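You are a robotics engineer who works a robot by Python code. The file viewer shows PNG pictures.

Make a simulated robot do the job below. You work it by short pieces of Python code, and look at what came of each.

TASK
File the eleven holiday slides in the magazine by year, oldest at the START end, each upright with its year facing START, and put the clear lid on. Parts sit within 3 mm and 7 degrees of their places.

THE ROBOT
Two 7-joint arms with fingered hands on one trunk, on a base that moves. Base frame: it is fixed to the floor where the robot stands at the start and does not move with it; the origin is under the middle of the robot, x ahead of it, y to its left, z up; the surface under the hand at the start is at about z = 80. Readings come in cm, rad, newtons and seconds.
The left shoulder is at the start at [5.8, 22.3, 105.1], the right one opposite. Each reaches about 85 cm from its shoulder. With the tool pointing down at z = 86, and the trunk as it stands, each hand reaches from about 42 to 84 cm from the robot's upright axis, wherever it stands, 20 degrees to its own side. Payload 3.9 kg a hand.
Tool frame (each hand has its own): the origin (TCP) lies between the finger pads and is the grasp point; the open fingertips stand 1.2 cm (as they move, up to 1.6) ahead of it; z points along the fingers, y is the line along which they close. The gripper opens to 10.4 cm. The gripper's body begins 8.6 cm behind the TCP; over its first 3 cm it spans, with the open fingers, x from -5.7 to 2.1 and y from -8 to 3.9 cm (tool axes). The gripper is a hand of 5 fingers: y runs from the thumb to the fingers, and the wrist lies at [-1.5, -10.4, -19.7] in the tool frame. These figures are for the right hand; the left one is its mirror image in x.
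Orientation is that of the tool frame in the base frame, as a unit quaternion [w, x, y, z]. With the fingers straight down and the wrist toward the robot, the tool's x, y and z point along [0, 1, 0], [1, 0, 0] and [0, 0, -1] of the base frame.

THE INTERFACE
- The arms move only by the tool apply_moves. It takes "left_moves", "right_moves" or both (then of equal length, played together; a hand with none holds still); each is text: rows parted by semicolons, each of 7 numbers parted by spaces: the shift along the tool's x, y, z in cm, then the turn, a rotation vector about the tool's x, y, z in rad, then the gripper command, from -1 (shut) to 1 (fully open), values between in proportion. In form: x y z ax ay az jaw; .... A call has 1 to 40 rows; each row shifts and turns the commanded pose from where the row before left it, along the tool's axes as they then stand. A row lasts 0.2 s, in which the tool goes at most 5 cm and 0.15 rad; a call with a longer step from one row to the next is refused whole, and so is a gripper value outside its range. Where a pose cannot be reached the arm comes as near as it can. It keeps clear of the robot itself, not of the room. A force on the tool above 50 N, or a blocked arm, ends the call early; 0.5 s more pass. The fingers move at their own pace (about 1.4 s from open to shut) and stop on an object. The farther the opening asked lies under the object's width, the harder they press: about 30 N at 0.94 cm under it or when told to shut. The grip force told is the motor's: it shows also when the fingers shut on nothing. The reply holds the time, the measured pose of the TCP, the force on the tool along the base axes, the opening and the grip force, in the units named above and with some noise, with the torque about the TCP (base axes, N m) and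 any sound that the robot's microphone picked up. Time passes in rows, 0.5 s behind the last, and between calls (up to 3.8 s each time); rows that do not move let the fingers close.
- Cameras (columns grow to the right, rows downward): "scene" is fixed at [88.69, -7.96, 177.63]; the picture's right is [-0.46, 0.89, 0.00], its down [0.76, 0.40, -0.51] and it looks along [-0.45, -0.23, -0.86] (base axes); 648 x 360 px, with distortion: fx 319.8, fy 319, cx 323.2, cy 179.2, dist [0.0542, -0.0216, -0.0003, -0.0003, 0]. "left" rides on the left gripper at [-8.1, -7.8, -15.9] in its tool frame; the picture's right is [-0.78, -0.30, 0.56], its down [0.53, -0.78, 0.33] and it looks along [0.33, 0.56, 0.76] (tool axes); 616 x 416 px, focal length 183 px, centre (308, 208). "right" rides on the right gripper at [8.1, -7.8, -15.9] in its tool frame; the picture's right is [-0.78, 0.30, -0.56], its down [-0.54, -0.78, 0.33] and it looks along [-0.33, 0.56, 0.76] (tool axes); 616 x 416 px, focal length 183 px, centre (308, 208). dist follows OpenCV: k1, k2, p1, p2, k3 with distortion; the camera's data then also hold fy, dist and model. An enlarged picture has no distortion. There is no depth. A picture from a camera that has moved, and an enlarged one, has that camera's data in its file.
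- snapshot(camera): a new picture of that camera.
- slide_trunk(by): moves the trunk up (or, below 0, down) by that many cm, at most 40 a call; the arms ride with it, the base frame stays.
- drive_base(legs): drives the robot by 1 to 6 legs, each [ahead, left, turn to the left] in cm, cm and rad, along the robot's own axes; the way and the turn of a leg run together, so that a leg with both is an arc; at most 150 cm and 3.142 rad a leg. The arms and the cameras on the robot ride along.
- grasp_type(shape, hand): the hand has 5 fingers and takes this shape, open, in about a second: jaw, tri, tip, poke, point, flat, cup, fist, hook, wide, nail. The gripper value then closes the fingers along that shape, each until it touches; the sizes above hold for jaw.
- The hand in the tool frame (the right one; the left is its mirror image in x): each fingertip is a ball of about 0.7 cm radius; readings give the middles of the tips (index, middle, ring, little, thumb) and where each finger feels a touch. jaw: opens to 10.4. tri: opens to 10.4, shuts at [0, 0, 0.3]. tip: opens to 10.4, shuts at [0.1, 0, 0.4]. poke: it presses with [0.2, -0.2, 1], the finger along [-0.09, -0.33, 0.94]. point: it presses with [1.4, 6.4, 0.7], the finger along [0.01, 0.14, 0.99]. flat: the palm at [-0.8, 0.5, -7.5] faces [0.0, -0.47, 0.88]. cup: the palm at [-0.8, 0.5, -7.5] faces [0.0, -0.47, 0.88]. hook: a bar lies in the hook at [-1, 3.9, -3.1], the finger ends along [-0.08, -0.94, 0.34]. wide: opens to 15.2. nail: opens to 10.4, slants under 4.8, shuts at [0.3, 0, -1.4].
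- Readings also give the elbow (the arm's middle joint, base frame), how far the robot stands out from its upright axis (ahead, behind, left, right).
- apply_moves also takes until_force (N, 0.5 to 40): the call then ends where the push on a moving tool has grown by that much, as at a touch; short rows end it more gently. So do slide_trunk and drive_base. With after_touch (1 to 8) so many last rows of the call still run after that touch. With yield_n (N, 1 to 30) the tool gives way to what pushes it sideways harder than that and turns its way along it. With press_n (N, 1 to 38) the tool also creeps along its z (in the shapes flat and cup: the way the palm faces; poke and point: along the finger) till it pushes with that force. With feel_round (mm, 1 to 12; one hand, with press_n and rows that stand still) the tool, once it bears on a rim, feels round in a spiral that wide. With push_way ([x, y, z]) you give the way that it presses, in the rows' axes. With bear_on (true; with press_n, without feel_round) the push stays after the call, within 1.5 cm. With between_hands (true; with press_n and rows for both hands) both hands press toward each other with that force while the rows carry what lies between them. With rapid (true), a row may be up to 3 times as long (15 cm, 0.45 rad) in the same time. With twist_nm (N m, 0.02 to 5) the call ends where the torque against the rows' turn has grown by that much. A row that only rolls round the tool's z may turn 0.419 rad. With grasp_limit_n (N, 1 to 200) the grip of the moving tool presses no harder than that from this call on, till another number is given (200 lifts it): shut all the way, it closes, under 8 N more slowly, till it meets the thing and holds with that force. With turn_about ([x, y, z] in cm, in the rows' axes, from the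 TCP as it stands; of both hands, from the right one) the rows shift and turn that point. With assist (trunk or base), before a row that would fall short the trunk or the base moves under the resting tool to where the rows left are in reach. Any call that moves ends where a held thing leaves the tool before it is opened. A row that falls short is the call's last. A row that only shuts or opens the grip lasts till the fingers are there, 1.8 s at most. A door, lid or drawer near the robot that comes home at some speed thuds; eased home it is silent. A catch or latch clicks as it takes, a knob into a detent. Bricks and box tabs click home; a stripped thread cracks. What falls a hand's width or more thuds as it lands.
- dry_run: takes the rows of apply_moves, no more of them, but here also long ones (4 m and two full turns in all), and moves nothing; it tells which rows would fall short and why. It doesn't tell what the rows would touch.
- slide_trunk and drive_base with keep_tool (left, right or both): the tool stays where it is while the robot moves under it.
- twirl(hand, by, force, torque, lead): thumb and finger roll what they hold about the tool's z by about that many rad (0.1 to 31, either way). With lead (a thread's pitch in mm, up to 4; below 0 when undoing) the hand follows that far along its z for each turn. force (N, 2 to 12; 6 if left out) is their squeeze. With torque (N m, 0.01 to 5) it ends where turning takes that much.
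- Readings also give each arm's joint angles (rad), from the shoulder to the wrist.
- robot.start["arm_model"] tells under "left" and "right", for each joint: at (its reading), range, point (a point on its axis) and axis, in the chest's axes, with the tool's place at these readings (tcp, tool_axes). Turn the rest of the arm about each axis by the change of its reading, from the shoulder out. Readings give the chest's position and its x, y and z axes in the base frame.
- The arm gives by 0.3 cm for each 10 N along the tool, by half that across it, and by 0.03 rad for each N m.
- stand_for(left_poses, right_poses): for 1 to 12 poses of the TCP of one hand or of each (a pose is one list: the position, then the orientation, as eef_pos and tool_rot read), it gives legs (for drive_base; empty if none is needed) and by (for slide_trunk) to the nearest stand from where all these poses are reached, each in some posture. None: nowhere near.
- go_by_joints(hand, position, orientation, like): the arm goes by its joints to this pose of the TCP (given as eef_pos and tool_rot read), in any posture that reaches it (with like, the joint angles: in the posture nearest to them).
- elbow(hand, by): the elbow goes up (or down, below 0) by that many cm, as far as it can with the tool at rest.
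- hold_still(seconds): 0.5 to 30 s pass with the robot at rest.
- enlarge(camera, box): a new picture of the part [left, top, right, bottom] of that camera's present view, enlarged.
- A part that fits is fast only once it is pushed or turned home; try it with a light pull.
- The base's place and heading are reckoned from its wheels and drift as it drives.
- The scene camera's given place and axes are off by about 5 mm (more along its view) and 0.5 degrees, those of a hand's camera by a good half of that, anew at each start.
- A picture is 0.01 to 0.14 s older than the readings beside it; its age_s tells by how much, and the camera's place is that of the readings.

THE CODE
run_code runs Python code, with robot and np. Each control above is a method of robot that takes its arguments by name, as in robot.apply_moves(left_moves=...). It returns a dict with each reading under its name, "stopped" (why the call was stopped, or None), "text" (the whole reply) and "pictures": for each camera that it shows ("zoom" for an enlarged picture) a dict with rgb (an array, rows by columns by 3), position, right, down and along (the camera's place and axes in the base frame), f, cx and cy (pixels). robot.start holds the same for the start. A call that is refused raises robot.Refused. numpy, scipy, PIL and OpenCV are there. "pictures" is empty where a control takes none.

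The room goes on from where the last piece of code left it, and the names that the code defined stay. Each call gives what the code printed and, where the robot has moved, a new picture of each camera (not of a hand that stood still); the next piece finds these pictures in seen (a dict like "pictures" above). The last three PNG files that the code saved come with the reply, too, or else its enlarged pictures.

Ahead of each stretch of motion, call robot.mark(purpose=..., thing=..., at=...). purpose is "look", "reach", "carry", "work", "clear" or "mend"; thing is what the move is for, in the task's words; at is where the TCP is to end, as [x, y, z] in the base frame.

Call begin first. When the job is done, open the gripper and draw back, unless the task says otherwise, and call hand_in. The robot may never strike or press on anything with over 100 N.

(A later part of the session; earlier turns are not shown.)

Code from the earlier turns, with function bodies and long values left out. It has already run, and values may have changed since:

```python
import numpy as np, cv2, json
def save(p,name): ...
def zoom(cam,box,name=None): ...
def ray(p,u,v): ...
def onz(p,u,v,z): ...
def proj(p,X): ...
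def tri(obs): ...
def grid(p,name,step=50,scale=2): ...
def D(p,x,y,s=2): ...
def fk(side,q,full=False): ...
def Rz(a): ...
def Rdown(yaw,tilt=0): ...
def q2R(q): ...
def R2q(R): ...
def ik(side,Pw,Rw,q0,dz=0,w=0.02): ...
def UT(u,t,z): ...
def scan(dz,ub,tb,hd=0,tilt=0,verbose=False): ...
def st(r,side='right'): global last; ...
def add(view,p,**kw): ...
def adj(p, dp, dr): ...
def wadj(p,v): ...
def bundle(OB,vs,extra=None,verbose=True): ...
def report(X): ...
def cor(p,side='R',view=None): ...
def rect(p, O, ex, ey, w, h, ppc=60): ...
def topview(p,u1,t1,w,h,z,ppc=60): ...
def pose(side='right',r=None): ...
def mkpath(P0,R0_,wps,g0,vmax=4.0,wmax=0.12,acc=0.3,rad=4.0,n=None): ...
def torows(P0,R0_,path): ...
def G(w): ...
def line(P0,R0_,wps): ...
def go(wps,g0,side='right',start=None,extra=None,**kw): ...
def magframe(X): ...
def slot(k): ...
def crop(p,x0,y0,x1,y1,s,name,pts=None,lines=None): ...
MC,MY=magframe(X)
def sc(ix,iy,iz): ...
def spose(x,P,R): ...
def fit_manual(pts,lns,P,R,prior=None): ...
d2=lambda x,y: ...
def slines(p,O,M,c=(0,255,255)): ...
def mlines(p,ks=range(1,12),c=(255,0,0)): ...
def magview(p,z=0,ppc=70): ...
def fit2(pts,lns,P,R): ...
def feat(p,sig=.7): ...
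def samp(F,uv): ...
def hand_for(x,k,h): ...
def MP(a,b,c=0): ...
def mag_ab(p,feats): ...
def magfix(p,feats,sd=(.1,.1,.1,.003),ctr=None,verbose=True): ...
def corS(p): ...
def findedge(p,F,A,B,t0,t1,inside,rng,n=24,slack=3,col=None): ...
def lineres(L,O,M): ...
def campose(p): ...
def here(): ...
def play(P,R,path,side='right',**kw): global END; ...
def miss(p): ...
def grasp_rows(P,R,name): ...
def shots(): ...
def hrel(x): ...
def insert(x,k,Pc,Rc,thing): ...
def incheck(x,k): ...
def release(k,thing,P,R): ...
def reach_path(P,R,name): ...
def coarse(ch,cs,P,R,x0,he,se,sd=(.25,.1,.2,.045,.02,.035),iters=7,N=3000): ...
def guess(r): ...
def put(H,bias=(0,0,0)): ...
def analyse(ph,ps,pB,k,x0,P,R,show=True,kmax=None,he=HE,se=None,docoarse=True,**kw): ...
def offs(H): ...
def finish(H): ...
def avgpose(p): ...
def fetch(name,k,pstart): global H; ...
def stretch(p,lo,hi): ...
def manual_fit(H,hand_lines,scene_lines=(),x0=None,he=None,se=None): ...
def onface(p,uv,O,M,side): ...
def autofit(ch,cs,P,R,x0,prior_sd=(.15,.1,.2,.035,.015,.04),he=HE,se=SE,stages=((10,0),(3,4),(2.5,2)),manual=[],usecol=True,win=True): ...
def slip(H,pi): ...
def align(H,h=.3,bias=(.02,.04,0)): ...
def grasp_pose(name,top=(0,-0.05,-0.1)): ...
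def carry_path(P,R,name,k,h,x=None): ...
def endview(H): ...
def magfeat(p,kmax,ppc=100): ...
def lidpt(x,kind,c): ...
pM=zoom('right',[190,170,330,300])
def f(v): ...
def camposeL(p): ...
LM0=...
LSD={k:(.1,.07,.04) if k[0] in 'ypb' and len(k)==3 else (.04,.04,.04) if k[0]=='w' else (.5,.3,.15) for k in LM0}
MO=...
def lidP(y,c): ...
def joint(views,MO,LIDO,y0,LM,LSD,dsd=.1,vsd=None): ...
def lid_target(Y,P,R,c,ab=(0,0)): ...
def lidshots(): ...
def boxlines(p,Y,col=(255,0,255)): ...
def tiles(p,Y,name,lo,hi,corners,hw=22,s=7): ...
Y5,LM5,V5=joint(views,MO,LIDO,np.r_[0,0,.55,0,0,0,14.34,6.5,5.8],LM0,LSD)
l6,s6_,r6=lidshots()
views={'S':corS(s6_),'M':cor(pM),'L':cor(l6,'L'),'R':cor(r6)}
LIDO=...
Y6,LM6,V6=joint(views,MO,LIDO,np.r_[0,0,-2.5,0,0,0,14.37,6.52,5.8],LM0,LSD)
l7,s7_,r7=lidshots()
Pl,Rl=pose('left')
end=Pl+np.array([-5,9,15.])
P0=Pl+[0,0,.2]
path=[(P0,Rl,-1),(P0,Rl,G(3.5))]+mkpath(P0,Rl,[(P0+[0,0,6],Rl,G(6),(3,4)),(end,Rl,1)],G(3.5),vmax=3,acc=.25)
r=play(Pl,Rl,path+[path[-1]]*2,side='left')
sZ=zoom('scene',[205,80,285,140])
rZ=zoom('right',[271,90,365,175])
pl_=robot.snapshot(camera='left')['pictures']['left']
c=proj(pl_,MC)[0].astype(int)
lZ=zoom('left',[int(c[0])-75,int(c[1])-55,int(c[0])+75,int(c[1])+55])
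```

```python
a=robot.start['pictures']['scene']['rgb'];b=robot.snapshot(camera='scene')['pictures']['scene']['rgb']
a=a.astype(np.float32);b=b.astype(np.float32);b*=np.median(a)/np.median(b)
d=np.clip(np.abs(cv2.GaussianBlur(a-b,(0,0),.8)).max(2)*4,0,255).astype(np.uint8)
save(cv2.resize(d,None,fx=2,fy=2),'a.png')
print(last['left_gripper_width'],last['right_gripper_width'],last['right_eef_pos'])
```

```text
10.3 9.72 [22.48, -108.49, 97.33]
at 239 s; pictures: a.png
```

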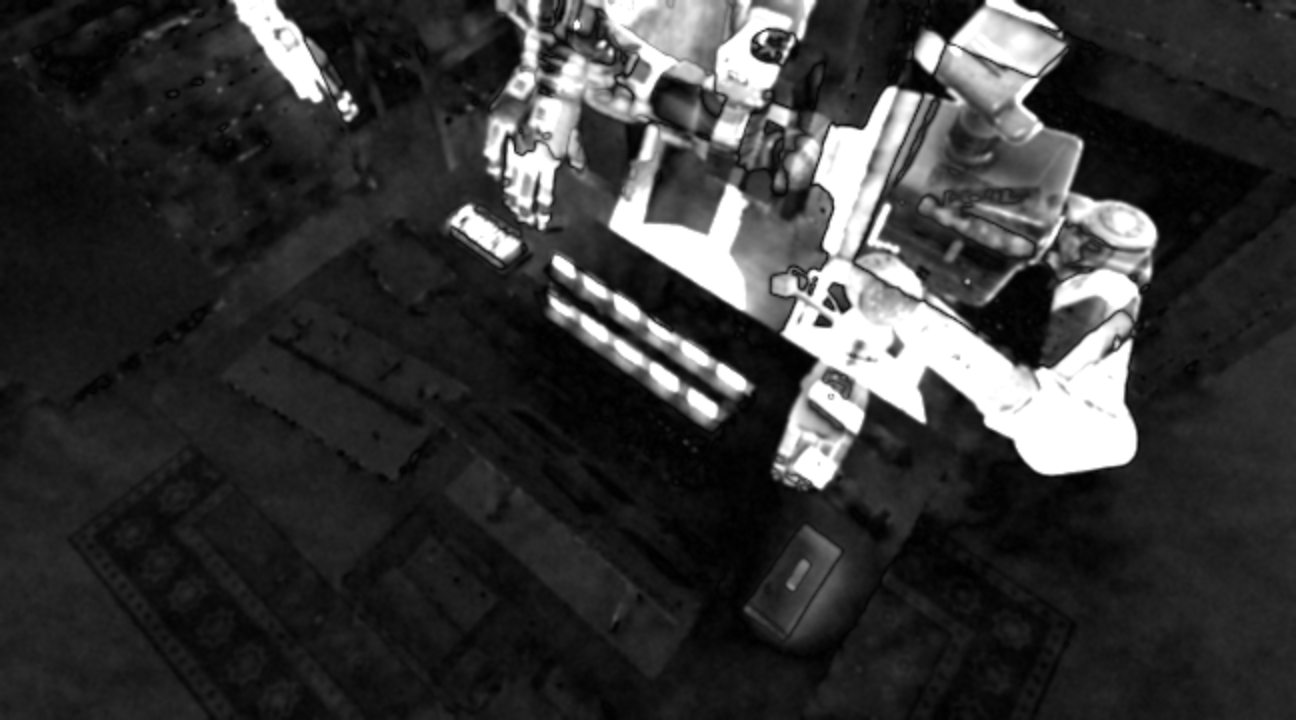

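Request:
hand_in()

```text
Handed in.
```

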